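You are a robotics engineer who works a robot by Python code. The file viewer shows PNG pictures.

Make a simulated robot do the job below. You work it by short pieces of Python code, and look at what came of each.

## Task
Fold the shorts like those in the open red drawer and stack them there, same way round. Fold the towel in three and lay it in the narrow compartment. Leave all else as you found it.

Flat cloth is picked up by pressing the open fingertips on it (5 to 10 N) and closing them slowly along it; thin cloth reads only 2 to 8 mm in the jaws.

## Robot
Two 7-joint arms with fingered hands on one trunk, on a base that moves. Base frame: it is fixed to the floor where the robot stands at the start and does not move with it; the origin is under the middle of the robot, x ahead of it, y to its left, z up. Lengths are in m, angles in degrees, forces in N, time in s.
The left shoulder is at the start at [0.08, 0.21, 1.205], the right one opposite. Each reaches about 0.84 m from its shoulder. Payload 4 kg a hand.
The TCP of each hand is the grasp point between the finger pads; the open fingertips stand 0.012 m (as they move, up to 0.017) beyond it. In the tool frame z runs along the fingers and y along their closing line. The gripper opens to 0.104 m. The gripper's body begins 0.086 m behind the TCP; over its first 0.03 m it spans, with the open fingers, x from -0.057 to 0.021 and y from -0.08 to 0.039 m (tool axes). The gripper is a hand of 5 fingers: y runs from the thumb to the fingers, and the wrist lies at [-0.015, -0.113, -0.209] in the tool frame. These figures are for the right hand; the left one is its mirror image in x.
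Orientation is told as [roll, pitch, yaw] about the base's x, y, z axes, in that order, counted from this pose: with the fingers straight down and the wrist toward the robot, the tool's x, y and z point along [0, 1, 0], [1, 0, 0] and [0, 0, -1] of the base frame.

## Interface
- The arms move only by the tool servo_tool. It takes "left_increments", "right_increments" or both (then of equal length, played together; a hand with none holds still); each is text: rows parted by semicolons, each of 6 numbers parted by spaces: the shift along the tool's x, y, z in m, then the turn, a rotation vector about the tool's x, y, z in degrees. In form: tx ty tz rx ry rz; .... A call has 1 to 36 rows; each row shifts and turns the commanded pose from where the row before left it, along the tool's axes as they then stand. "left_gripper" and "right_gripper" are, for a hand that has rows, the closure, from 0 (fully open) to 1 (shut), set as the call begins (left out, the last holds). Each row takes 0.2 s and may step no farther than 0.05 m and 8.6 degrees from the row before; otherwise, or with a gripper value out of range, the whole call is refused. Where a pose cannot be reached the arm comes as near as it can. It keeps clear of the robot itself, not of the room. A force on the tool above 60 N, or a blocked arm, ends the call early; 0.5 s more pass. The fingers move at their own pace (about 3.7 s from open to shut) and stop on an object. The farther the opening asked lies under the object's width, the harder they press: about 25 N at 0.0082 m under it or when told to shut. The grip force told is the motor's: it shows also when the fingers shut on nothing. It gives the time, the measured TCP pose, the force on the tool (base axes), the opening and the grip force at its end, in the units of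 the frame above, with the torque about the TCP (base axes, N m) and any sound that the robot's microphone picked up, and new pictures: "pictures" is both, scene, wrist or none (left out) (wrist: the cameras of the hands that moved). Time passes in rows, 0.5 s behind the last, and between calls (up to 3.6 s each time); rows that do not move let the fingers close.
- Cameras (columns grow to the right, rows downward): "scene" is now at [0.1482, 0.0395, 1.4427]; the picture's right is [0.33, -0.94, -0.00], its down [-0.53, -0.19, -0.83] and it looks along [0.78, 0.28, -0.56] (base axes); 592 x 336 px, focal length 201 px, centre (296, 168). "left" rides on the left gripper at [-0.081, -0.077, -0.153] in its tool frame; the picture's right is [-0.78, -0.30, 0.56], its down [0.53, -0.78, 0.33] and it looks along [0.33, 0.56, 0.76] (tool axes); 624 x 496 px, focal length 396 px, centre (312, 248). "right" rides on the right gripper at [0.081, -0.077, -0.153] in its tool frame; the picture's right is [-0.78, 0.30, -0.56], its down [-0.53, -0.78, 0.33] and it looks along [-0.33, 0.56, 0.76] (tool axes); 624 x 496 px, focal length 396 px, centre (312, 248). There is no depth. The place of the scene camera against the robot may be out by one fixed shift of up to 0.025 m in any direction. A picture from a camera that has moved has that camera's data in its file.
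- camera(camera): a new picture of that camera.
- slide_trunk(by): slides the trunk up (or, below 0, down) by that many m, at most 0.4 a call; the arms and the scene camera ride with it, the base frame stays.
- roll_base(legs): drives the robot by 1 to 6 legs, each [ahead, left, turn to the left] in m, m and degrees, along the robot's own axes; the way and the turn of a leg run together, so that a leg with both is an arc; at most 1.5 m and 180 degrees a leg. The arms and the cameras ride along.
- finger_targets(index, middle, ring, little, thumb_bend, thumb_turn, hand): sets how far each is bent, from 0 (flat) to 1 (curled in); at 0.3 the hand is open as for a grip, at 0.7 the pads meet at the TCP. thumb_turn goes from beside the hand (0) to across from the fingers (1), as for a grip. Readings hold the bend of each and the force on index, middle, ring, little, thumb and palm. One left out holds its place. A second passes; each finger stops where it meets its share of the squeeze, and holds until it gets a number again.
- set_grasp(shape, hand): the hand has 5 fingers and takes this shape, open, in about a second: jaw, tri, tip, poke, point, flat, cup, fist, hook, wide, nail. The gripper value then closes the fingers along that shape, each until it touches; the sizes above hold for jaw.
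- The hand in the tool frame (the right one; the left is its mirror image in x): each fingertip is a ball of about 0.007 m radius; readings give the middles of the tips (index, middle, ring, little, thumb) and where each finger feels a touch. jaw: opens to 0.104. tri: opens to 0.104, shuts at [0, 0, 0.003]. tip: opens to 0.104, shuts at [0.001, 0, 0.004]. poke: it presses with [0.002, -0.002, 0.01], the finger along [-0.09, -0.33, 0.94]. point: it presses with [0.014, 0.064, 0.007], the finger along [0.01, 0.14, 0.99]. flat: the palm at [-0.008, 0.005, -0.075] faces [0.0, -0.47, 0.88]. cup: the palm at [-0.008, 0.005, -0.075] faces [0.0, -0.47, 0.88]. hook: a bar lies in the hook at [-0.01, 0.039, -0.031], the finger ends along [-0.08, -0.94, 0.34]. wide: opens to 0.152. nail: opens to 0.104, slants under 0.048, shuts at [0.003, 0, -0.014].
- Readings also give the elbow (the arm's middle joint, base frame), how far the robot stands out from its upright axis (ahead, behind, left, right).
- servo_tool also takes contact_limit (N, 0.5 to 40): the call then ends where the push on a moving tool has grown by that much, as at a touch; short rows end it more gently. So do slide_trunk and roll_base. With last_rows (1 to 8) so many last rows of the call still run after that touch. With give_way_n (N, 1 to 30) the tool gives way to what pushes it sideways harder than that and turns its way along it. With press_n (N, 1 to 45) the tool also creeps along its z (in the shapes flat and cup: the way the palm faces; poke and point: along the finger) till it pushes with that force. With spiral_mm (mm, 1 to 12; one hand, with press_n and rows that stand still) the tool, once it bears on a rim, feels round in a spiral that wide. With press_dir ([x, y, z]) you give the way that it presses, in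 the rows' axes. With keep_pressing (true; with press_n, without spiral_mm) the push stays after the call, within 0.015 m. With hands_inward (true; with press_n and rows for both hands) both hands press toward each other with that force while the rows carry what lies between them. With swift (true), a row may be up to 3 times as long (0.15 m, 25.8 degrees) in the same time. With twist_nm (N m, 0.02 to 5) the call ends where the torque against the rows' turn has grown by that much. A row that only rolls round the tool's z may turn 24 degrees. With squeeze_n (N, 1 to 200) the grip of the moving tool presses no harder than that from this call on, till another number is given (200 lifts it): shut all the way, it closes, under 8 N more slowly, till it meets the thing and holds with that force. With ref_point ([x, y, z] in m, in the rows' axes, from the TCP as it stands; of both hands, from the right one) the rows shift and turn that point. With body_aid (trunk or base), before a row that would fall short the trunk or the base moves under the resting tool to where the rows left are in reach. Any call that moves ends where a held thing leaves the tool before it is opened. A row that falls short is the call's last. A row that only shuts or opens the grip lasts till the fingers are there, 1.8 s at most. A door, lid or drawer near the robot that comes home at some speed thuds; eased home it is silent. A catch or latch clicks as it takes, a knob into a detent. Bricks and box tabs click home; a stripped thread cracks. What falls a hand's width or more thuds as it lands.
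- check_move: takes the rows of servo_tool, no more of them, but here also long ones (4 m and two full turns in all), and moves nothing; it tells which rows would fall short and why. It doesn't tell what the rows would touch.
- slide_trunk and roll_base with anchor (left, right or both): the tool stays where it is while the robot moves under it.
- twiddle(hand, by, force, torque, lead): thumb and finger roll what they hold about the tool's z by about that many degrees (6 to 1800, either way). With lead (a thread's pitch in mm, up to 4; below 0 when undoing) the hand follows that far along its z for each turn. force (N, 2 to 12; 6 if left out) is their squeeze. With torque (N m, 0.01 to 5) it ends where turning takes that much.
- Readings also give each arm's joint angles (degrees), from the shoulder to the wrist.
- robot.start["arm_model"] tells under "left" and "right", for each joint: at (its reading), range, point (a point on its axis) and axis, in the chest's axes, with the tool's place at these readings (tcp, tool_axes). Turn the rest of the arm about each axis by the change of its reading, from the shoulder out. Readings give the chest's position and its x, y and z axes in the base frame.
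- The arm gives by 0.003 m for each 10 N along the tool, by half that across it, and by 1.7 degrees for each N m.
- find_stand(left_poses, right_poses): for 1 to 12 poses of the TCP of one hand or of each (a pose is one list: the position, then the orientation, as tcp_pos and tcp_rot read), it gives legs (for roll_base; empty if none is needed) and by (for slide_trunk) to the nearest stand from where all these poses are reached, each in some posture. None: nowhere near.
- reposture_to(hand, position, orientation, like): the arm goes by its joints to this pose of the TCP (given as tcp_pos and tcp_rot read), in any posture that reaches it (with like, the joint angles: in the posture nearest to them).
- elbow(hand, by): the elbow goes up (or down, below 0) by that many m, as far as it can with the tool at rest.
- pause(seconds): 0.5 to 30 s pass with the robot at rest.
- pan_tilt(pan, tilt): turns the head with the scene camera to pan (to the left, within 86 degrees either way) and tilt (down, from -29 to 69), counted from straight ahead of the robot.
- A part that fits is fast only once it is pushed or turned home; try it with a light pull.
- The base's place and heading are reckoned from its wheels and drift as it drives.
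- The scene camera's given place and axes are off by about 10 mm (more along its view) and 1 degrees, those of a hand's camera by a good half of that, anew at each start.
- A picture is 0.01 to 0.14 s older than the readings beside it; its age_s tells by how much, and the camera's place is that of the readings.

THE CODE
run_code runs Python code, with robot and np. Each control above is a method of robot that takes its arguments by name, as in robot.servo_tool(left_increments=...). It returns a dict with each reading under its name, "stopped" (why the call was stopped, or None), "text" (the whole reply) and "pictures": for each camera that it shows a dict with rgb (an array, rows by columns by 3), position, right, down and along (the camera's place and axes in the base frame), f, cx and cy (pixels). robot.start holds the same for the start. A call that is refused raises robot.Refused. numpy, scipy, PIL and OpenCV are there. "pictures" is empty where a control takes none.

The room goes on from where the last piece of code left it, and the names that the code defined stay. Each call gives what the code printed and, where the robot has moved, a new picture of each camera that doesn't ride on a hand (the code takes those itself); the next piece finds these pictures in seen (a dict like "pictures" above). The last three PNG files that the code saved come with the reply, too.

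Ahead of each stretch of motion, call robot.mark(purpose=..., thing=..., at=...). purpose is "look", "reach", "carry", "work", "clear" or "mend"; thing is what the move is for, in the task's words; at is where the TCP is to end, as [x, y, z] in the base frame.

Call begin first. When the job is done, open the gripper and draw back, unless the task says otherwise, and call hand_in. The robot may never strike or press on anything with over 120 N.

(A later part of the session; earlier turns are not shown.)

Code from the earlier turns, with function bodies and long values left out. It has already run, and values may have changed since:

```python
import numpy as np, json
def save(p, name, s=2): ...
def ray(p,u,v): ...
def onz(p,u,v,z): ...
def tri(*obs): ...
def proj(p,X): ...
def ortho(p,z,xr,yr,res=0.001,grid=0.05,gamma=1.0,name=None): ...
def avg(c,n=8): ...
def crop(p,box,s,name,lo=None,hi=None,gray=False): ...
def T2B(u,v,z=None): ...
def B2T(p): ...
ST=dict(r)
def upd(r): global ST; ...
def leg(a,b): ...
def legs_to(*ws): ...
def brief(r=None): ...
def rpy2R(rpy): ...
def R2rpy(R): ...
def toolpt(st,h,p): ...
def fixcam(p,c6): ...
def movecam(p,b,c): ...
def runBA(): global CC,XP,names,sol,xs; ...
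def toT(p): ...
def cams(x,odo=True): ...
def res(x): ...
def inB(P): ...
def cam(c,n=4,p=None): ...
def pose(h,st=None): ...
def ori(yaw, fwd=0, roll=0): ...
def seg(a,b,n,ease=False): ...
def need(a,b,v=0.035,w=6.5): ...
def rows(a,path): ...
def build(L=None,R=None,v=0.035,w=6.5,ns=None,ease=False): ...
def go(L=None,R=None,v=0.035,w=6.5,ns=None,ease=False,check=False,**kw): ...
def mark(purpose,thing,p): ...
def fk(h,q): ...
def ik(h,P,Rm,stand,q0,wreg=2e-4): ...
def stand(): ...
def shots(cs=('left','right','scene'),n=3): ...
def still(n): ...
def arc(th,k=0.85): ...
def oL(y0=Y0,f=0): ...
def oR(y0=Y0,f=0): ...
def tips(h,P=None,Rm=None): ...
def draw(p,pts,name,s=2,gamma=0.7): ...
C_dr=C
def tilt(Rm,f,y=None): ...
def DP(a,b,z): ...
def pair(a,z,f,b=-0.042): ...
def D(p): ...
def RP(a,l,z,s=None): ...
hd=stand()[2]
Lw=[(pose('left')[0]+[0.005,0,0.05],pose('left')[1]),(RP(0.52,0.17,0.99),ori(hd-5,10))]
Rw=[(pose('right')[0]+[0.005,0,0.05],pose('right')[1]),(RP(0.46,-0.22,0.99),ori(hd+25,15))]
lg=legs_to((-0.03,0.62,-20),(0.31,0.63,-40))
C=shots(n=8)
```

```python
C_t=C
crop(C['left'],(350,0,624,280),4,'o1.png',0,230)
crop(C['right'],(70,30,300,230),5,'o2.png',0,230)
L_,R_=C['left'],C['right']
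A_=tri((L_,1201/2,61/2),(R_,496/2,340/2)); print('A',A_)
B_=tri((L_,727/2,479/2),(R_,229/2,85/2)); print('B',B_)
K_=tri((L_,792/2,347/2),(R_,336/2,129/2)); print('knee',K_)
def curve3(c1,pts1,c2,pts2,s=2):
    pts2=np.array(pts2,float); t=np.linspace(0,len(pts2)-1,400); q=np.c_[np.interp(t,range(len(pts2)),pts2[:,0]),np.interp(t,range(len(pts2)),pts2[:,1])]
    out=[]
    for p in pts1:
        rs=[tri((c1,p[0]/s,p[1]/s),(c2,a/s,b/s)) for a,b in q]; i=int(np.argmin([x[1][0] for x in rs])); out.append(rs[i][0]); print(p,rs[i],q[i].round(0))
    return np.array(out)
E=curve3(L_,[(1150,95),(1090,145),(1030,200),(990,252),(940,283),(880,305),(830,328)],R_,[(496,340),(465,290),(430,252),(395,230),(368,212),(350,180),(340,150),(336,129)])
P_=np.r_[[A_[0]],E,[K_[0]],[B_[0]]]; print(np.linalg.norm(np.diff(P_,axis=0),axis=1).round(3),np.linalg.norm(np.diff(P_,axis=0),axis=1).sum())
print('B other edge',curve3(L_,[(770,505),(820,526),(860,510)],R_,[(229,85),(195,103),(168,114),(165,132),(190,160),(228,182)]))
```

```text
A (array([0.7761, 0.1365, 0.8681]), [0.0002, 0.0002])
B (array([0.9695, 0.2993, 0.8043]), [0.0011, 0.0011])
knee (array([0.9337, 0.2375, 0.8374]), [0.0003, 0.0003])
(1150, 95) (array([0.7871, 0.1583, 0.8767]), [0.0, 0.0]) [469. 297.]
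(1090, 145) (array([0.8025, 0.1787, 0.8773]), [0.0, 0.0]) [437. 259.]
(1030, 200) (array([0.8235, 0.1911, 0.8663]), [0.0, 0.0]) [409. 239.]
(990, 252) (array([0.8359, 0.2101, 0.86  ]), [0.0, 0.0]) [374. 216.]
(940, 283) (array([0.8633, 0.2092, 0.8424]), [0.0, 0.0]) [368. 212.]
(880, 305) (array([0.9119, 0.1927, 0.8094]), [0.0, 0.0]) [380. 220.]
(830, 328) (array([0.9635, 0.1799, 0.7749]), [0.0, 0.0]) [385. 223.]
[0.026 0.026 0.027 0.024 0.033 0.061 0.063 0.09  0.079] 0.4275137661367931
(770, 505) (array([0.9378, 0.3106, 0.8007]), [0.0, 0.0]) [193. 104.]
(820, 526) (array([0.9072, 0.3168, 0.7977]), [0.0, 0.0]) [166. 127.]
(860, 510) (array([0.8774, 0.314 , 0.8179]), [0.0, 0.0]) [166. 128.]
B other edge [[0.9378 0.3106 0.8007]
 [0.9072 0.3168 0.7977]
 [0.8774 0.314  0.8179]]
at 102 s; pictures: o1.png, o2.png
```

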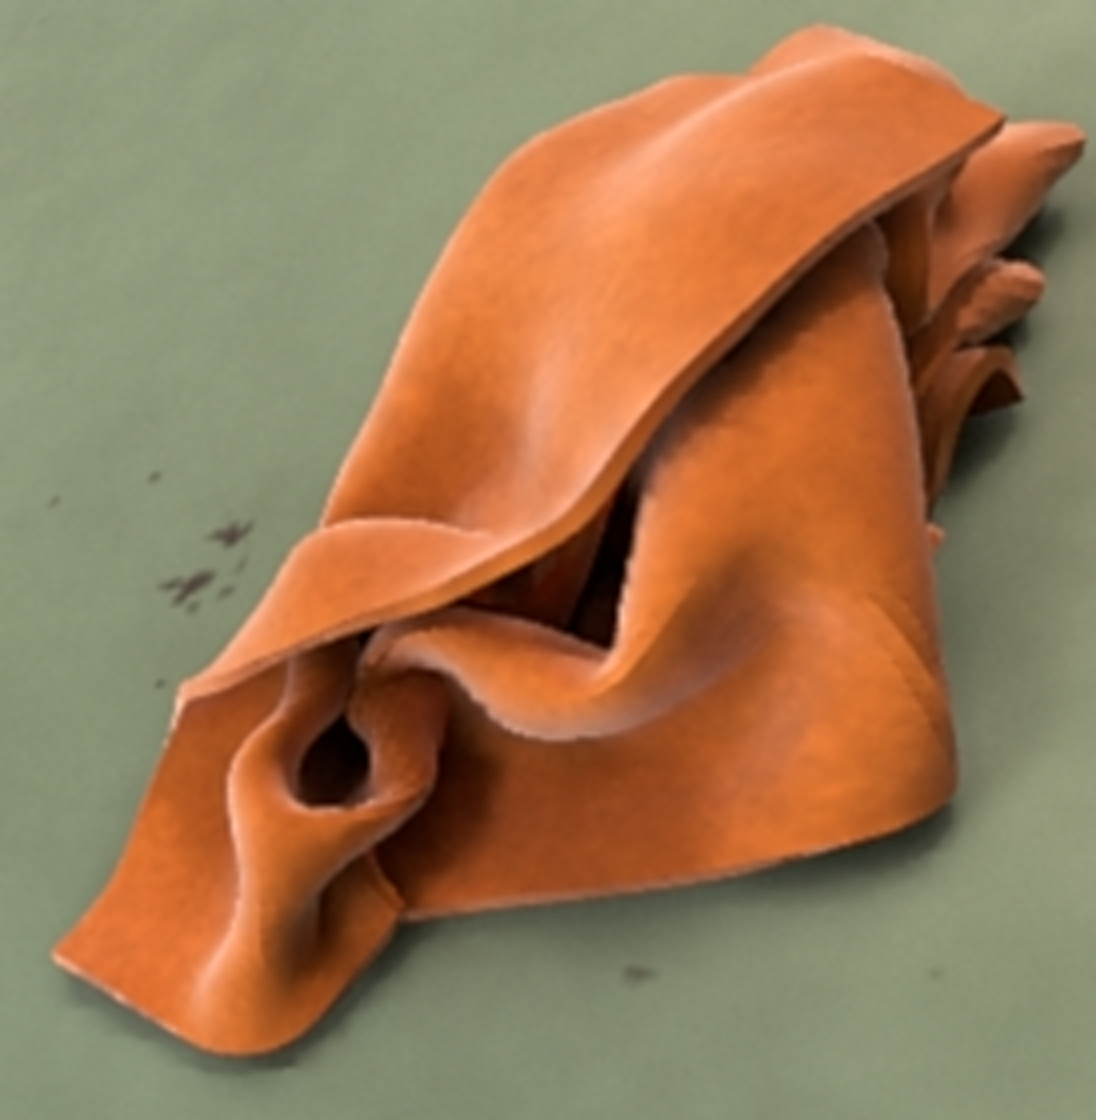

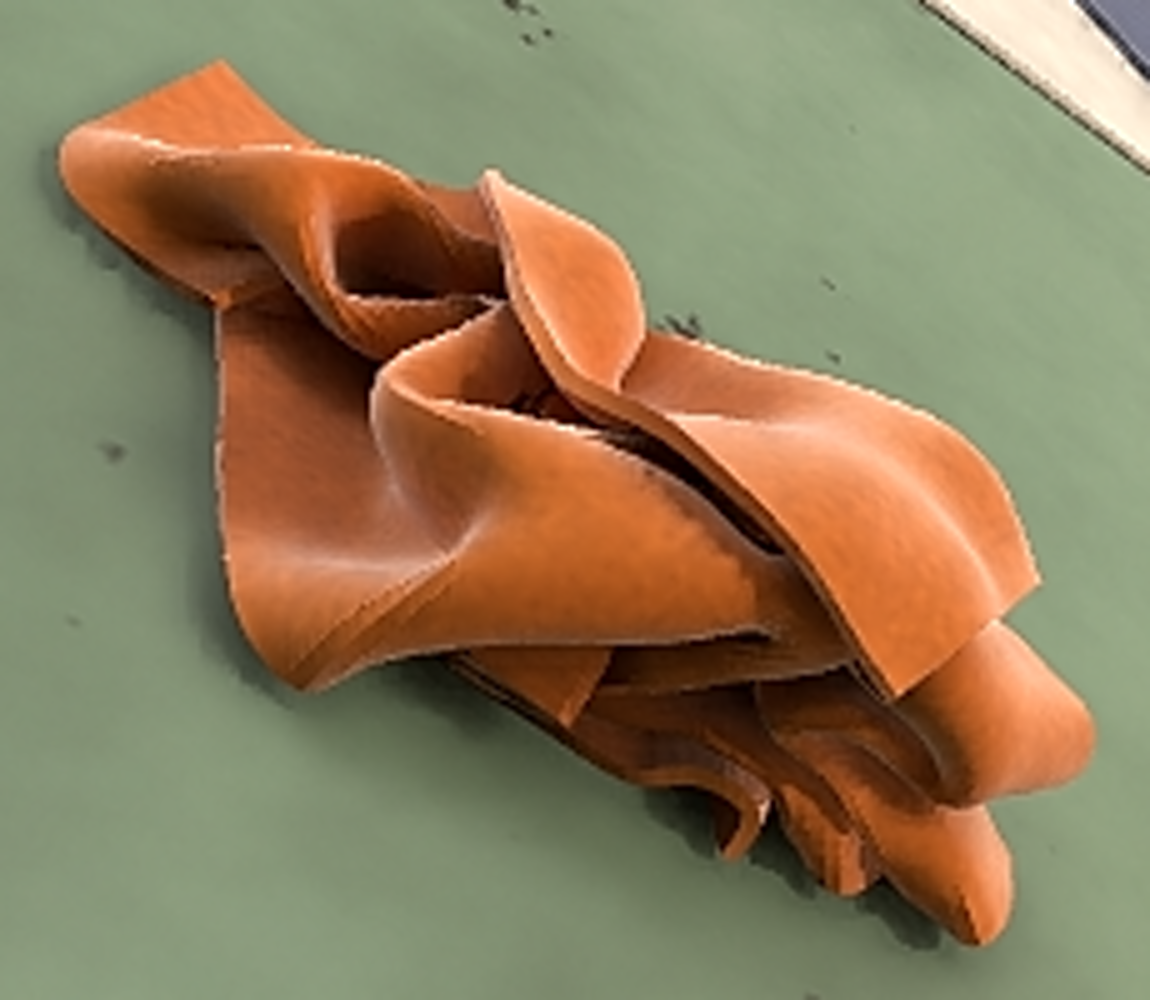

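```python
print([onz(L_,a/2,b/2,0.804).round(3) for a,b in ((727,479),(745,455),(760,430),(770,505))])
print('A other edge',curve3(L_,[(1180,45),(1150,28)],R_,[(496,340),(520,322),(540,305),(554,292)]))
GA=np.array([0.797,0.141,0.874]); RA=ori(12,55); apA=np.array([np.cos(np.radians(12)),np.sin(np.radians(12)),0])
yB=-25; fB=np.array([np.cos(np.radians(yB)),np.sin(np.radians(yB)),0]); lB=np.array([-fB[1],fB[0],0])
GB=np.array([0.9695,0.2993,0.815])-0.024*lB-0.014*fB; RB=ori(yB); print(GB)
Lw=[(GB+[0,0,0.075],RB)]; Rw=[(GA-0.07*apA+[0,0,0.012],RA)]
r=go(Lw,Rw,ns=[11],ease=True,check=True)
for h,P,Rm in (('left',GB,RB),('right',GA,RA)):
    q,e,er,el=ik(h,P,Rm,stand(),np.array(ST[h+'_joint angles'])); print(h,q.round(0),round(e,4),el.round(3))
```

```text
[array([0.969, 0.3  , 0.804]), array([0.963, 0.285, 0.804]), array([0.96 , 0.269, 0.804]), array([0.935, 0.312, 0.804])]
(1180, 45) (array([0.783 , 0.1312, 0.8733]), [0.0, 0.0]) [510. 329.]
(1150, 28) (array([0.7933, 0.1243, 0.8788]), [0.0, 0.0]) [527. 316.]
A other edge [[0.783  0.1312 0.8733]
 [0.7933 0.1243 0.8788]]
[0.94666885 0.28346527 0.815     ]
every row is in reach
left fingertips at the last pose, as now bent (base frame): [[1.002, -0.109, 0.887], [1.014, -0.098, 0.887], [1.026, -0.086, 0.891], [1.039, -0.077, 0.903], [0.963, -0.059, 0.888]]
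right fingertips at the last pose, as now bent (base frame): [[0.746, -0.146, 0.91], [0.743, -0.163, 0.91], [0.738, -0.179, 0.911], [0.726, -0.192, 0.921], [0.709, -0.146, 0.859]]
left [ -8.  51.  -2.  49. -15. -66.  28.] 0.0 [0.665 0.572 0.954]
right [  3.  38.   6.  47.  92. -61. -98.] 0.0 [0.37  0.303 0.911]
at 102 s; pictures: scene
```

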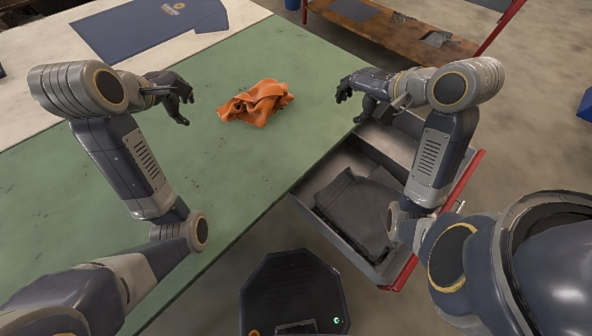

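```python
yB=-20; fB=np.array([np.cos(np.radians(yB)),np.sin(np.radians(yB)),0]); lB=np.array([-fB[1],fB[0],0])
GB=np.array([0.9695,0.2993,0.815])-0.024*lB-0.014*fB; RB=ori(yB)
mark('reach','towel',GA)
r=go([(GB+[0,0,0.07],RB)],[(GA-0.06*apA+[0,0,0.008],RA)],ns=[11],ease=True,left_gripper=0.6)
C=shots(n=4)
draw(C['left'],tips('left',GB-[0,0,0.005]),'o1.png',gamma=0.9); draw(C['right'],np.r_[tips('right',GA),[GA]],'o2.png',gamma=0.9)
```

```text
t 104.6 stopped None base [0.5325, 0.4647, -62.1] T [0.325 0.628] chest z 1.1592 out [0.76, 0.27, 0.28, 0.36]
  left T [0.9478 0.2812 0.886 ] rot [-0.1, -0.1, -41.5] F [0.3, 0.5, -1.8] open 0.0408 gf 0.0 ff [0.0, 0.0, 0.1, 0.0, 0.1, 0.0] q [-10.2, 56.1, 0.2, 53.9, -18.5, -77.5, 29.6] elb [0.67  0.55  0.975]
  right T [0.7379 0.1283 0.8827] rot [0.0, -54.9, -9.7] F [-0.2, 0.0, 0.8] open 0.0479 gf 0.1 ff [0.0, 0.0, 0.0, 0.0, 0.1, 0.0] q [21.1, 31.3, -15.5, 59.5, 100.3, -60.3, -91.4] elb [0.307 0.291 0.893]
at 105 s; pictures: scene, o3.png, o1.png, o2.png
```

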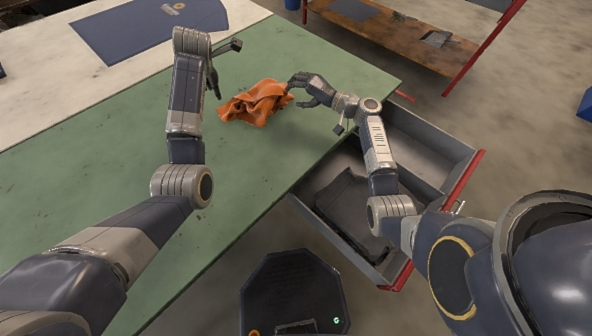

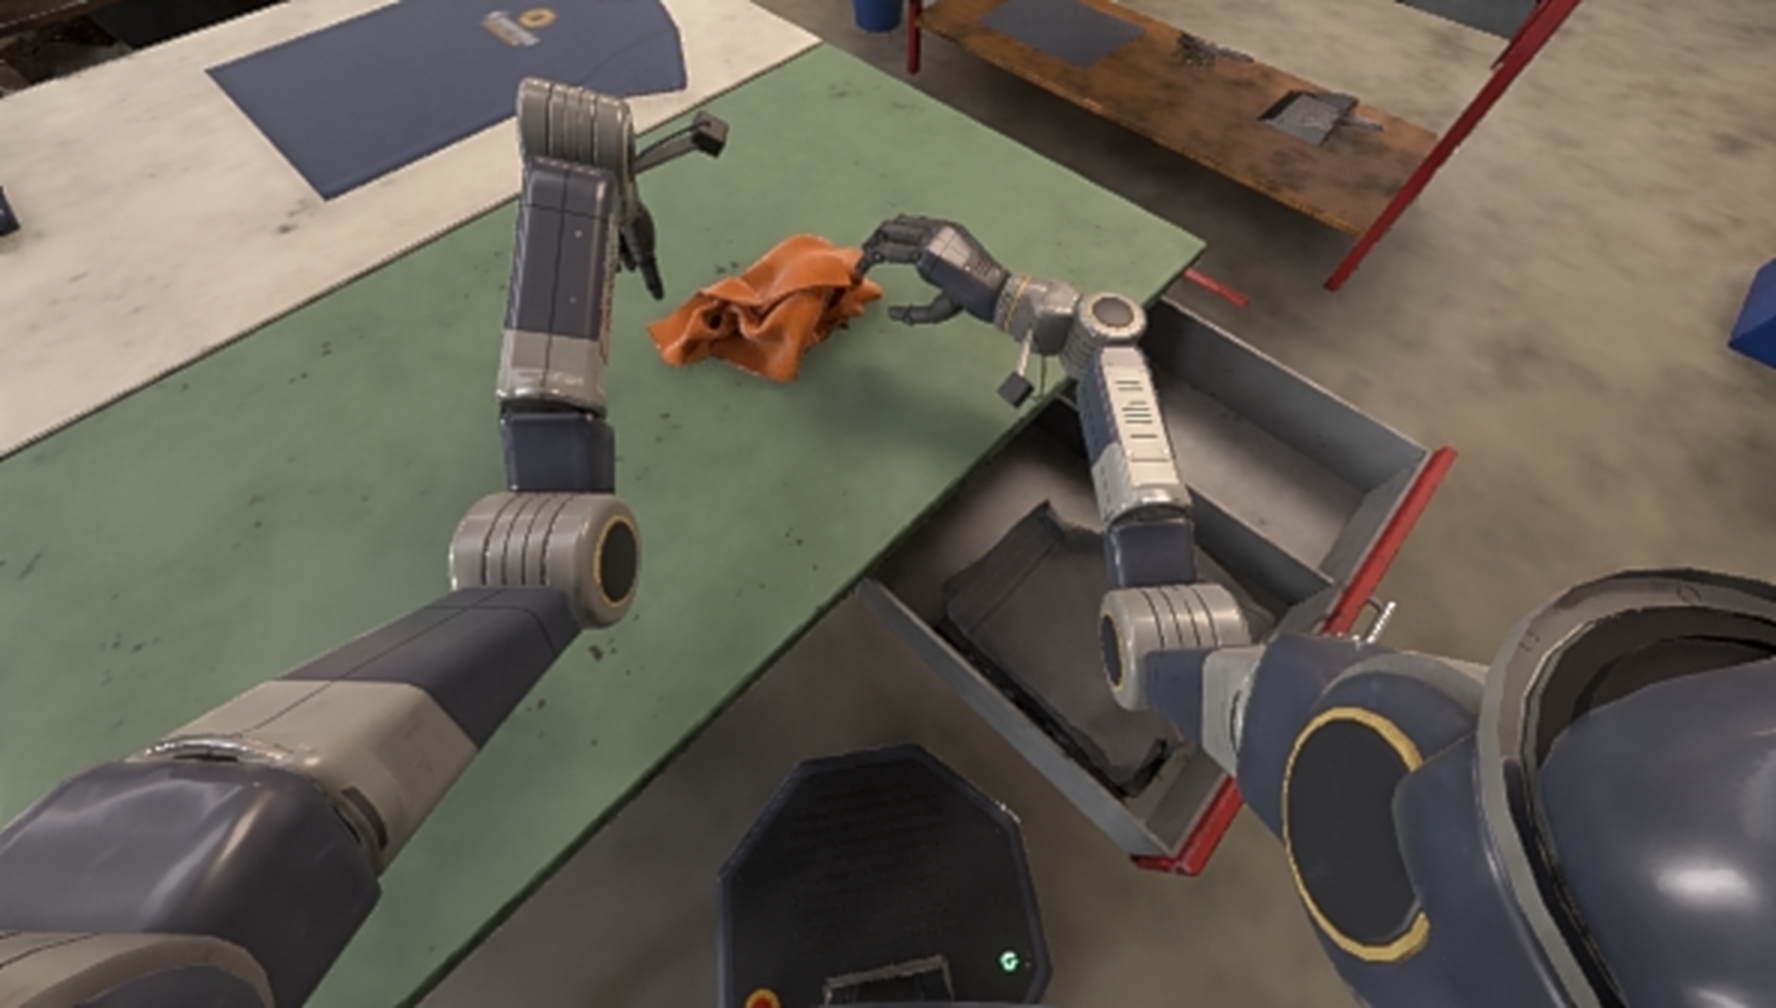

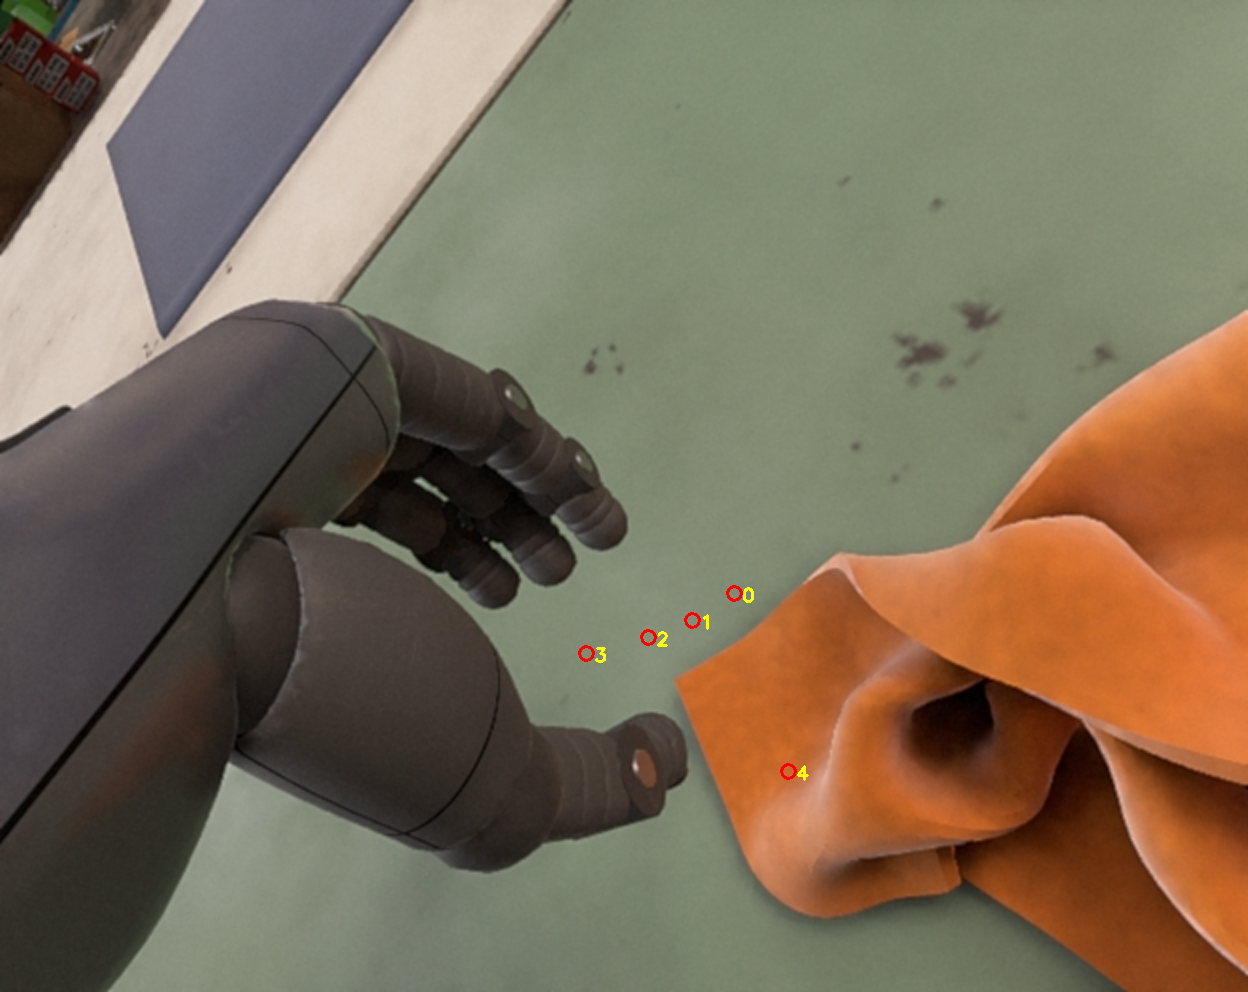

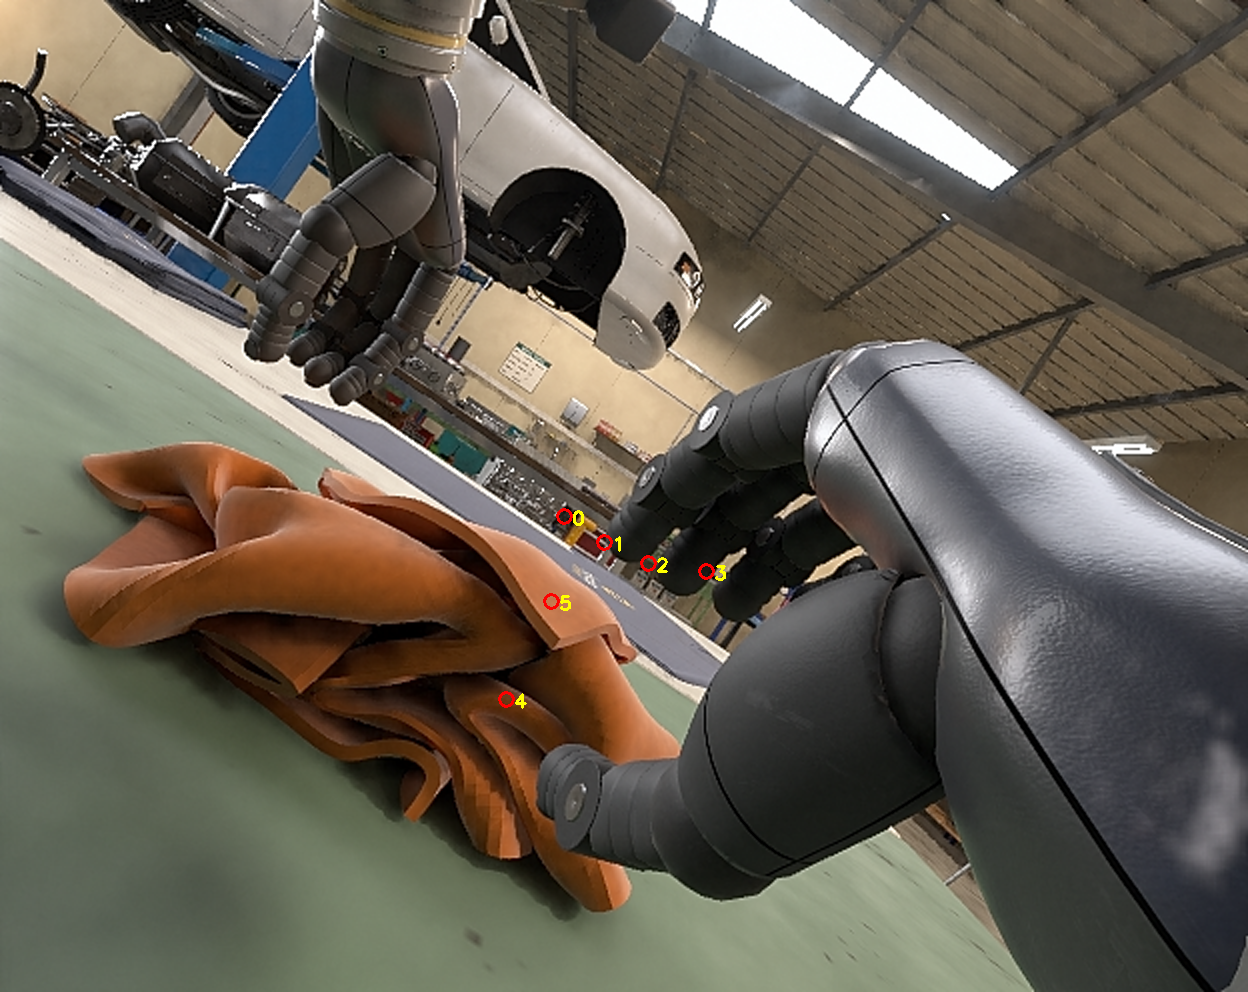

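```python
GB=GB+0.004*fB+0.002*lB
r=go([(GB+[0,0,0.03],RB),(GB+[0,0,0.006],RB)],[(GA-0.028*apA+[0,0,-0.001],RA),(GA+[0,0,0.0],RA)],ns=[3,3],right_gripper=0.61)
C=shots(n=3)
```

```text
t 106.7 stopped None base [0.5325, 0.4647, -62.1] T [0.325 0.628] chest z 1.1592 out [0.76, 0.27, 0.28, 0.31]
  left T [0.953  0.2824 0.821 ] rot [-0.1, -0.1, -41.5] F [0.3, -1.0, -1.3] open 0.0408 gf 0.0 ff [0.0, 0.0, 0.0, 0.0, 0.1, 0.0] q [-9.6, 51.9, 0.0, 48.5, -19.1, -68.2, 32.3] elb [0.663 0.562 0.958]
  right T [0.7969 0.1411 0.8733] rot [0.1, -54.8, -9.3] F [0.8, -0.4, 1.8] open 0.0398 gf 0.1 ff [0.0, 0.0, 0.1, 0.1, 0.0, 0.0] q [12.1, 37.6, -13.9, 48.1, 104.3, -55.1, -97.6] elb [0.344 0.279 0.91 ]
at 107 s; pictures: scene, o1.png, o2.png, o3.png
```

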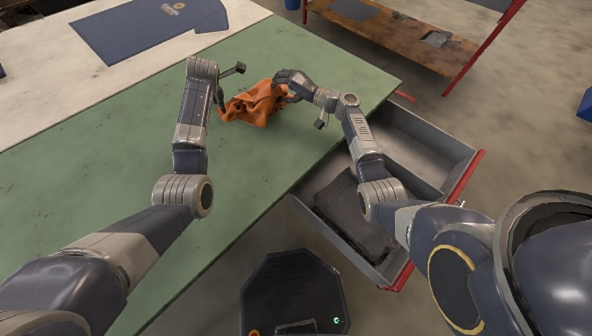

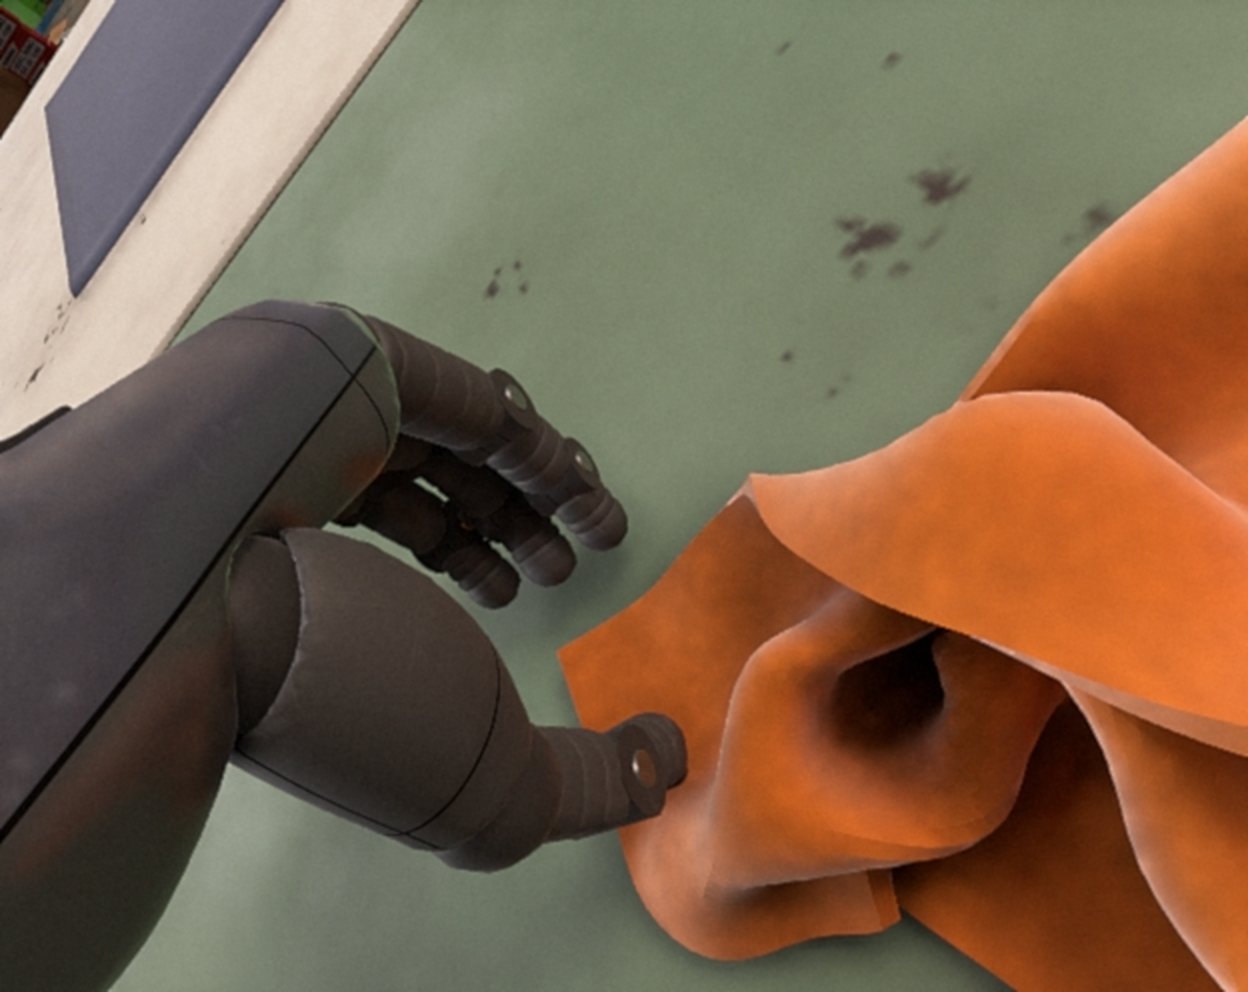

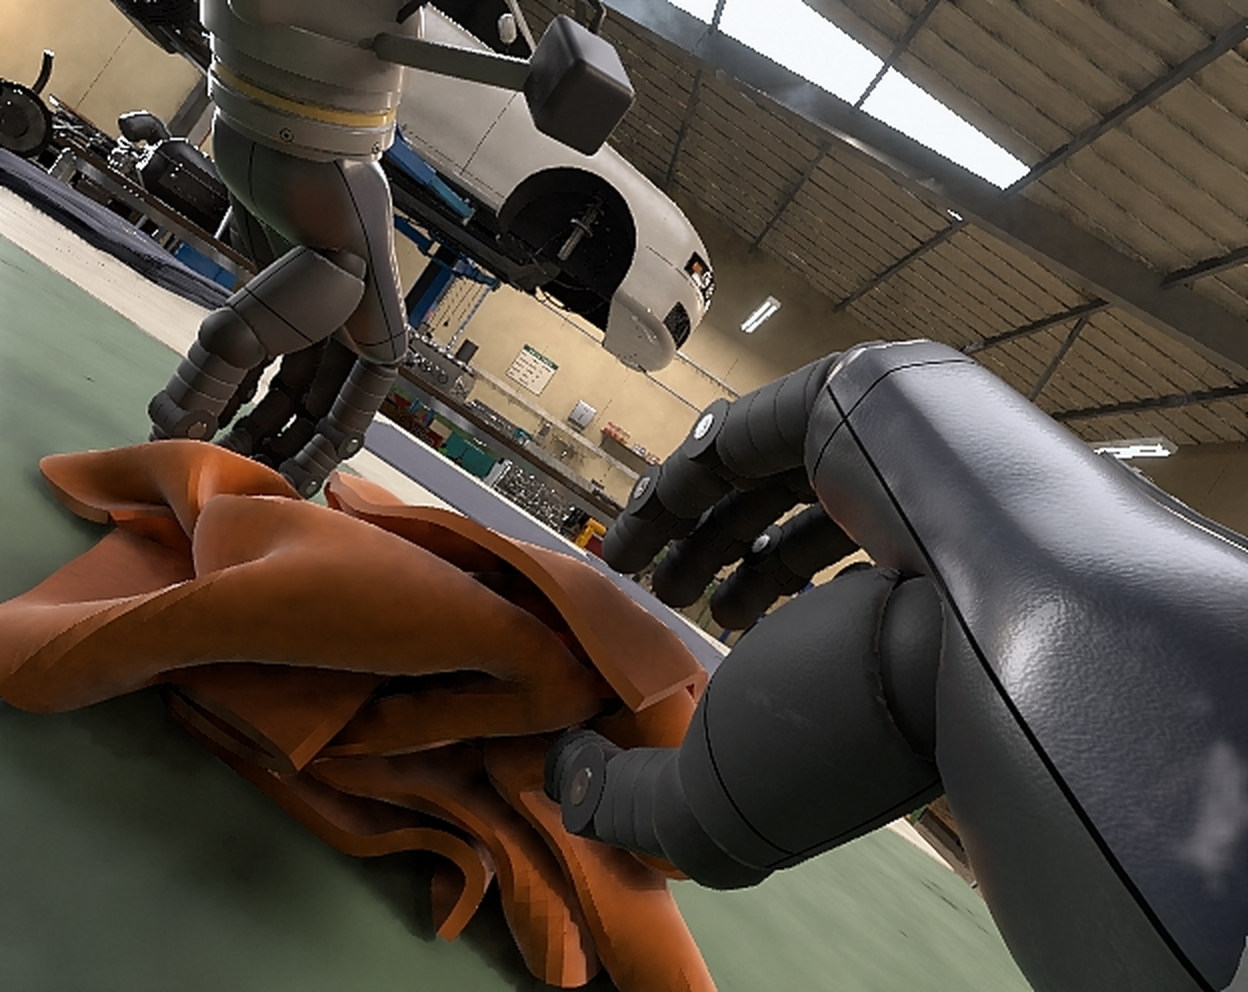

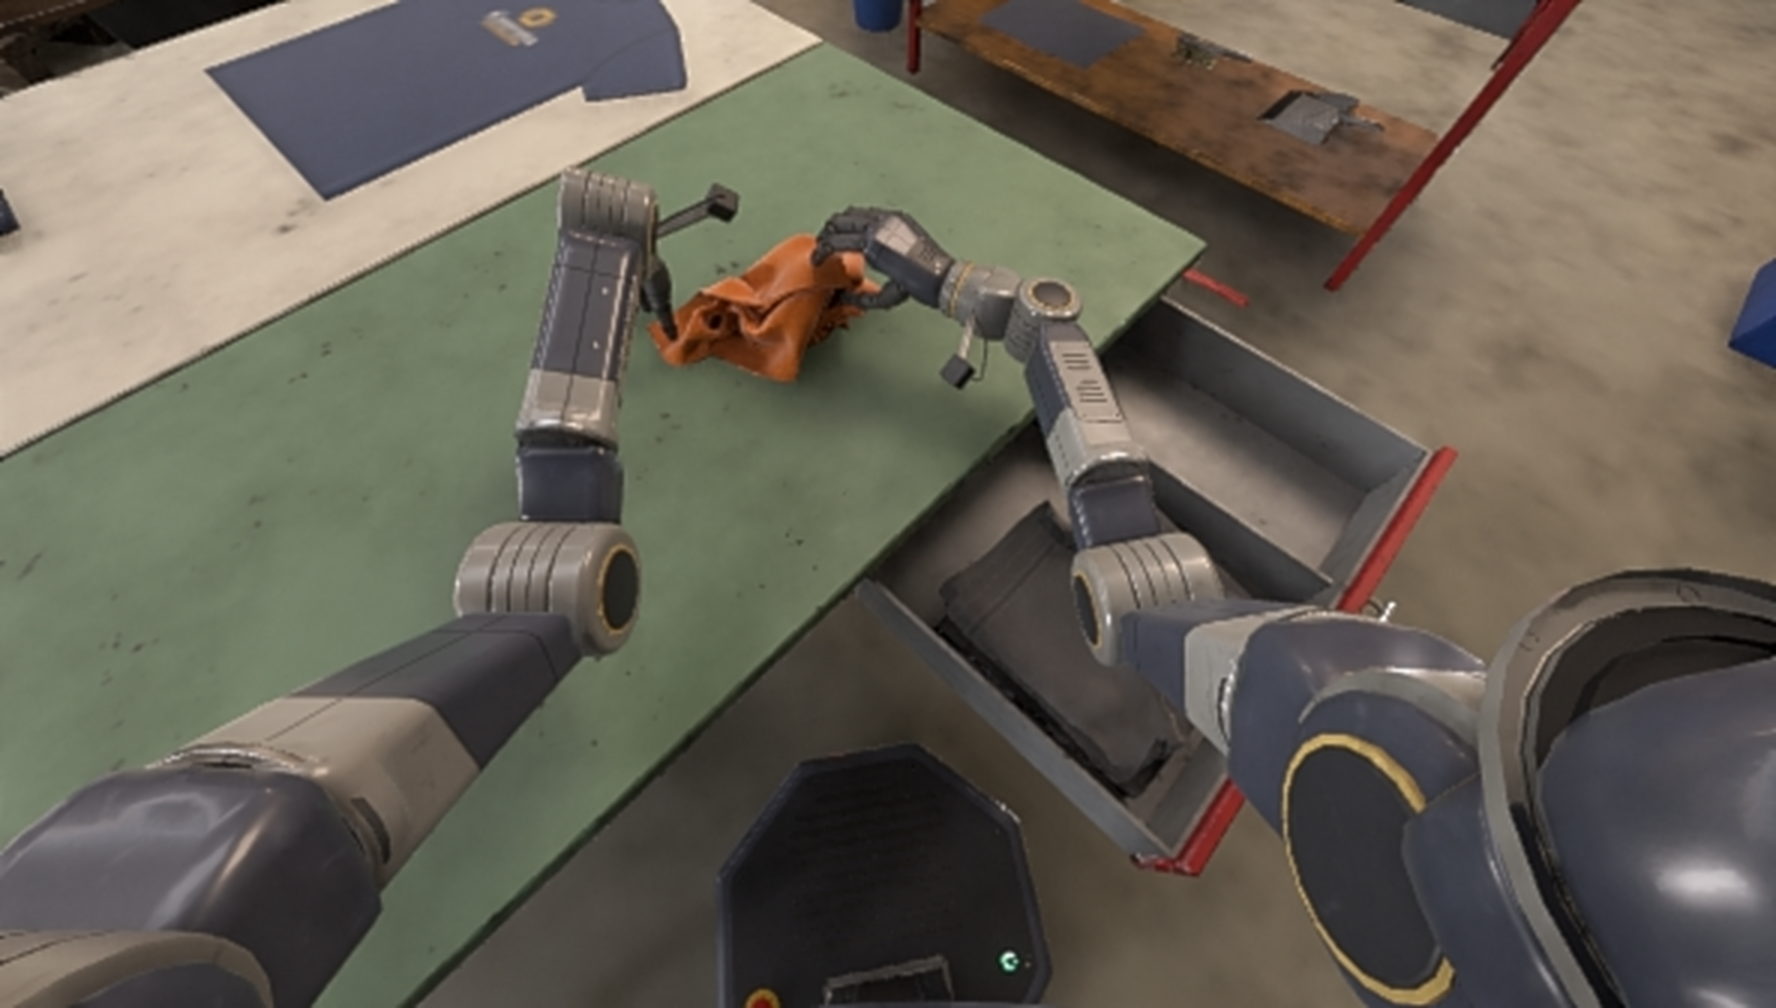

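```python
mark('reach','towel',GA+[0,0,0.008])
r=go(R=[(GA+[0,0,0.008],RA)],ns=[8],right_gripper=1)
mark('reach','towel',GB)
r=upd(robot.servo_tool(left_increments=still(6),press_n=6)); brief()
r=upd(robot.servo_tool(left_increments=still(9),left_gripper=1,press_n=6)); brief()
print(ST['left_fingertips'],ST['right_fingertips'])
C=shots(n=3)
```

```text
t 108.8 stopped None base [0.5325, 0.4647, -62.1] T [0.325 0.628] chest z 1.1592 out [0.76, 0.27, 0.28, 0.31]
  left T [0.953  0.2825 0.8212] rot [-0.1, -0.1, -41.5] F [0.3, -1.0, -1.3] open 0.0408 gf 0.0 ff [0.0, 0.0, 0.0, 0.0, 0.0, 0.0] q [-9.6, 51.9, 0.0, 48.5, -19.1, -68.2, 32.3] elb [0.663 0.562 0.958]
  right T [0.7974 0.1415 0.8821] rot [0.0, -55.4, -9.7] F [-1.0, -0.4, 0.8] open 0.0 gf 25.4 ff [0.0, 0.0, 0.0, 0.0, 0.0, 0.0] q [12.1, 37.2, -13.7, 49.9, 104.0, -54.4, -96.4] elb [0.343 0.281 0.909]
t 110.4 stopped None base [0.5325, 0.4647, -62.1] T [0.325 0.628] chest z 1.1592 out [0.76, 0.27, 0.28, 0.31]
  left T [0.9529 0.2819 0.8134] rot [-0.1, 0.0, -41.5] F [-0.2, 1.1, 6.7] open 0.0415 gf 0.1 ff [0.1, 0.0, 0.0, 0.1, 0.0, 0.0] q [-9.6, 51.8, 0.0, 47.1, -19.2, -66.8, 32.8] elb [0.663 0.563 0.958]
  right T [0.7972 0.1417 0.8823] rot [0.0, -55.4, -9.7] F [-1.1, -0.2, 0.4] open 0.0 gf 25.0 ff [0.1, 0.0, 0.0, 0.0, 0.0, 0.0] q [12.0, 37.3, -13.7, 49.6, 104.1, -54.5, -96.6] elb [0.343 0.28  0.909]
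t 114.2 stopped None base [0.5325, 0.4647, -62.1] T [0.325 0.628] chest z 1.1592 out [0.75, 0.27, 0.28, 0.31]
  left T [0.9528 0.2818 0.8136] rot [-0.2, -0.2, -41.5] F [-1.7, 1.7, 5.9] open 0.0 gf 25.0 ff [0.0, 0.0, 0.0, 0.0, 0.0, 0.0] q [-9.6, 51.6, 0.0, 47.3, -19.2, -66.7, 32.9] elb [0.662 0.563 0.957]
  right T [0.7968 0.1415 0.8828] rot [0.0, -55.4, -9.7] F [-0.8, 0.2, 1.5] open 0.0 gf 25.0 ff [0.0, 0.0, 0.1, 0.1, 0.0, 0.1] q [12.1, 37.3, -13.7, 49.7, 104.0, -54.5, -96.5] elb [0.343 0.28  0.909]
[[-0.0071, 0.0012, 0.0025], [0.0108, 0.0026, 0.0039], [0.0273, -0.0005, -0.0011], [0.0434, 0.0016, -0.0116], [0.0012, -0.011, 0.0026]] [[0.0059, 0.003, 0.0038], [-0.0133, 0.0008, 0.0042], [-0.0281, -0.0007, 0.0001], [-0.0429, 0.0021, -0.0119], [-0.0014, -0.0093, 0.0039]]
at 114 s; pictures: scene, o1.png, o2.png, o3.png
```

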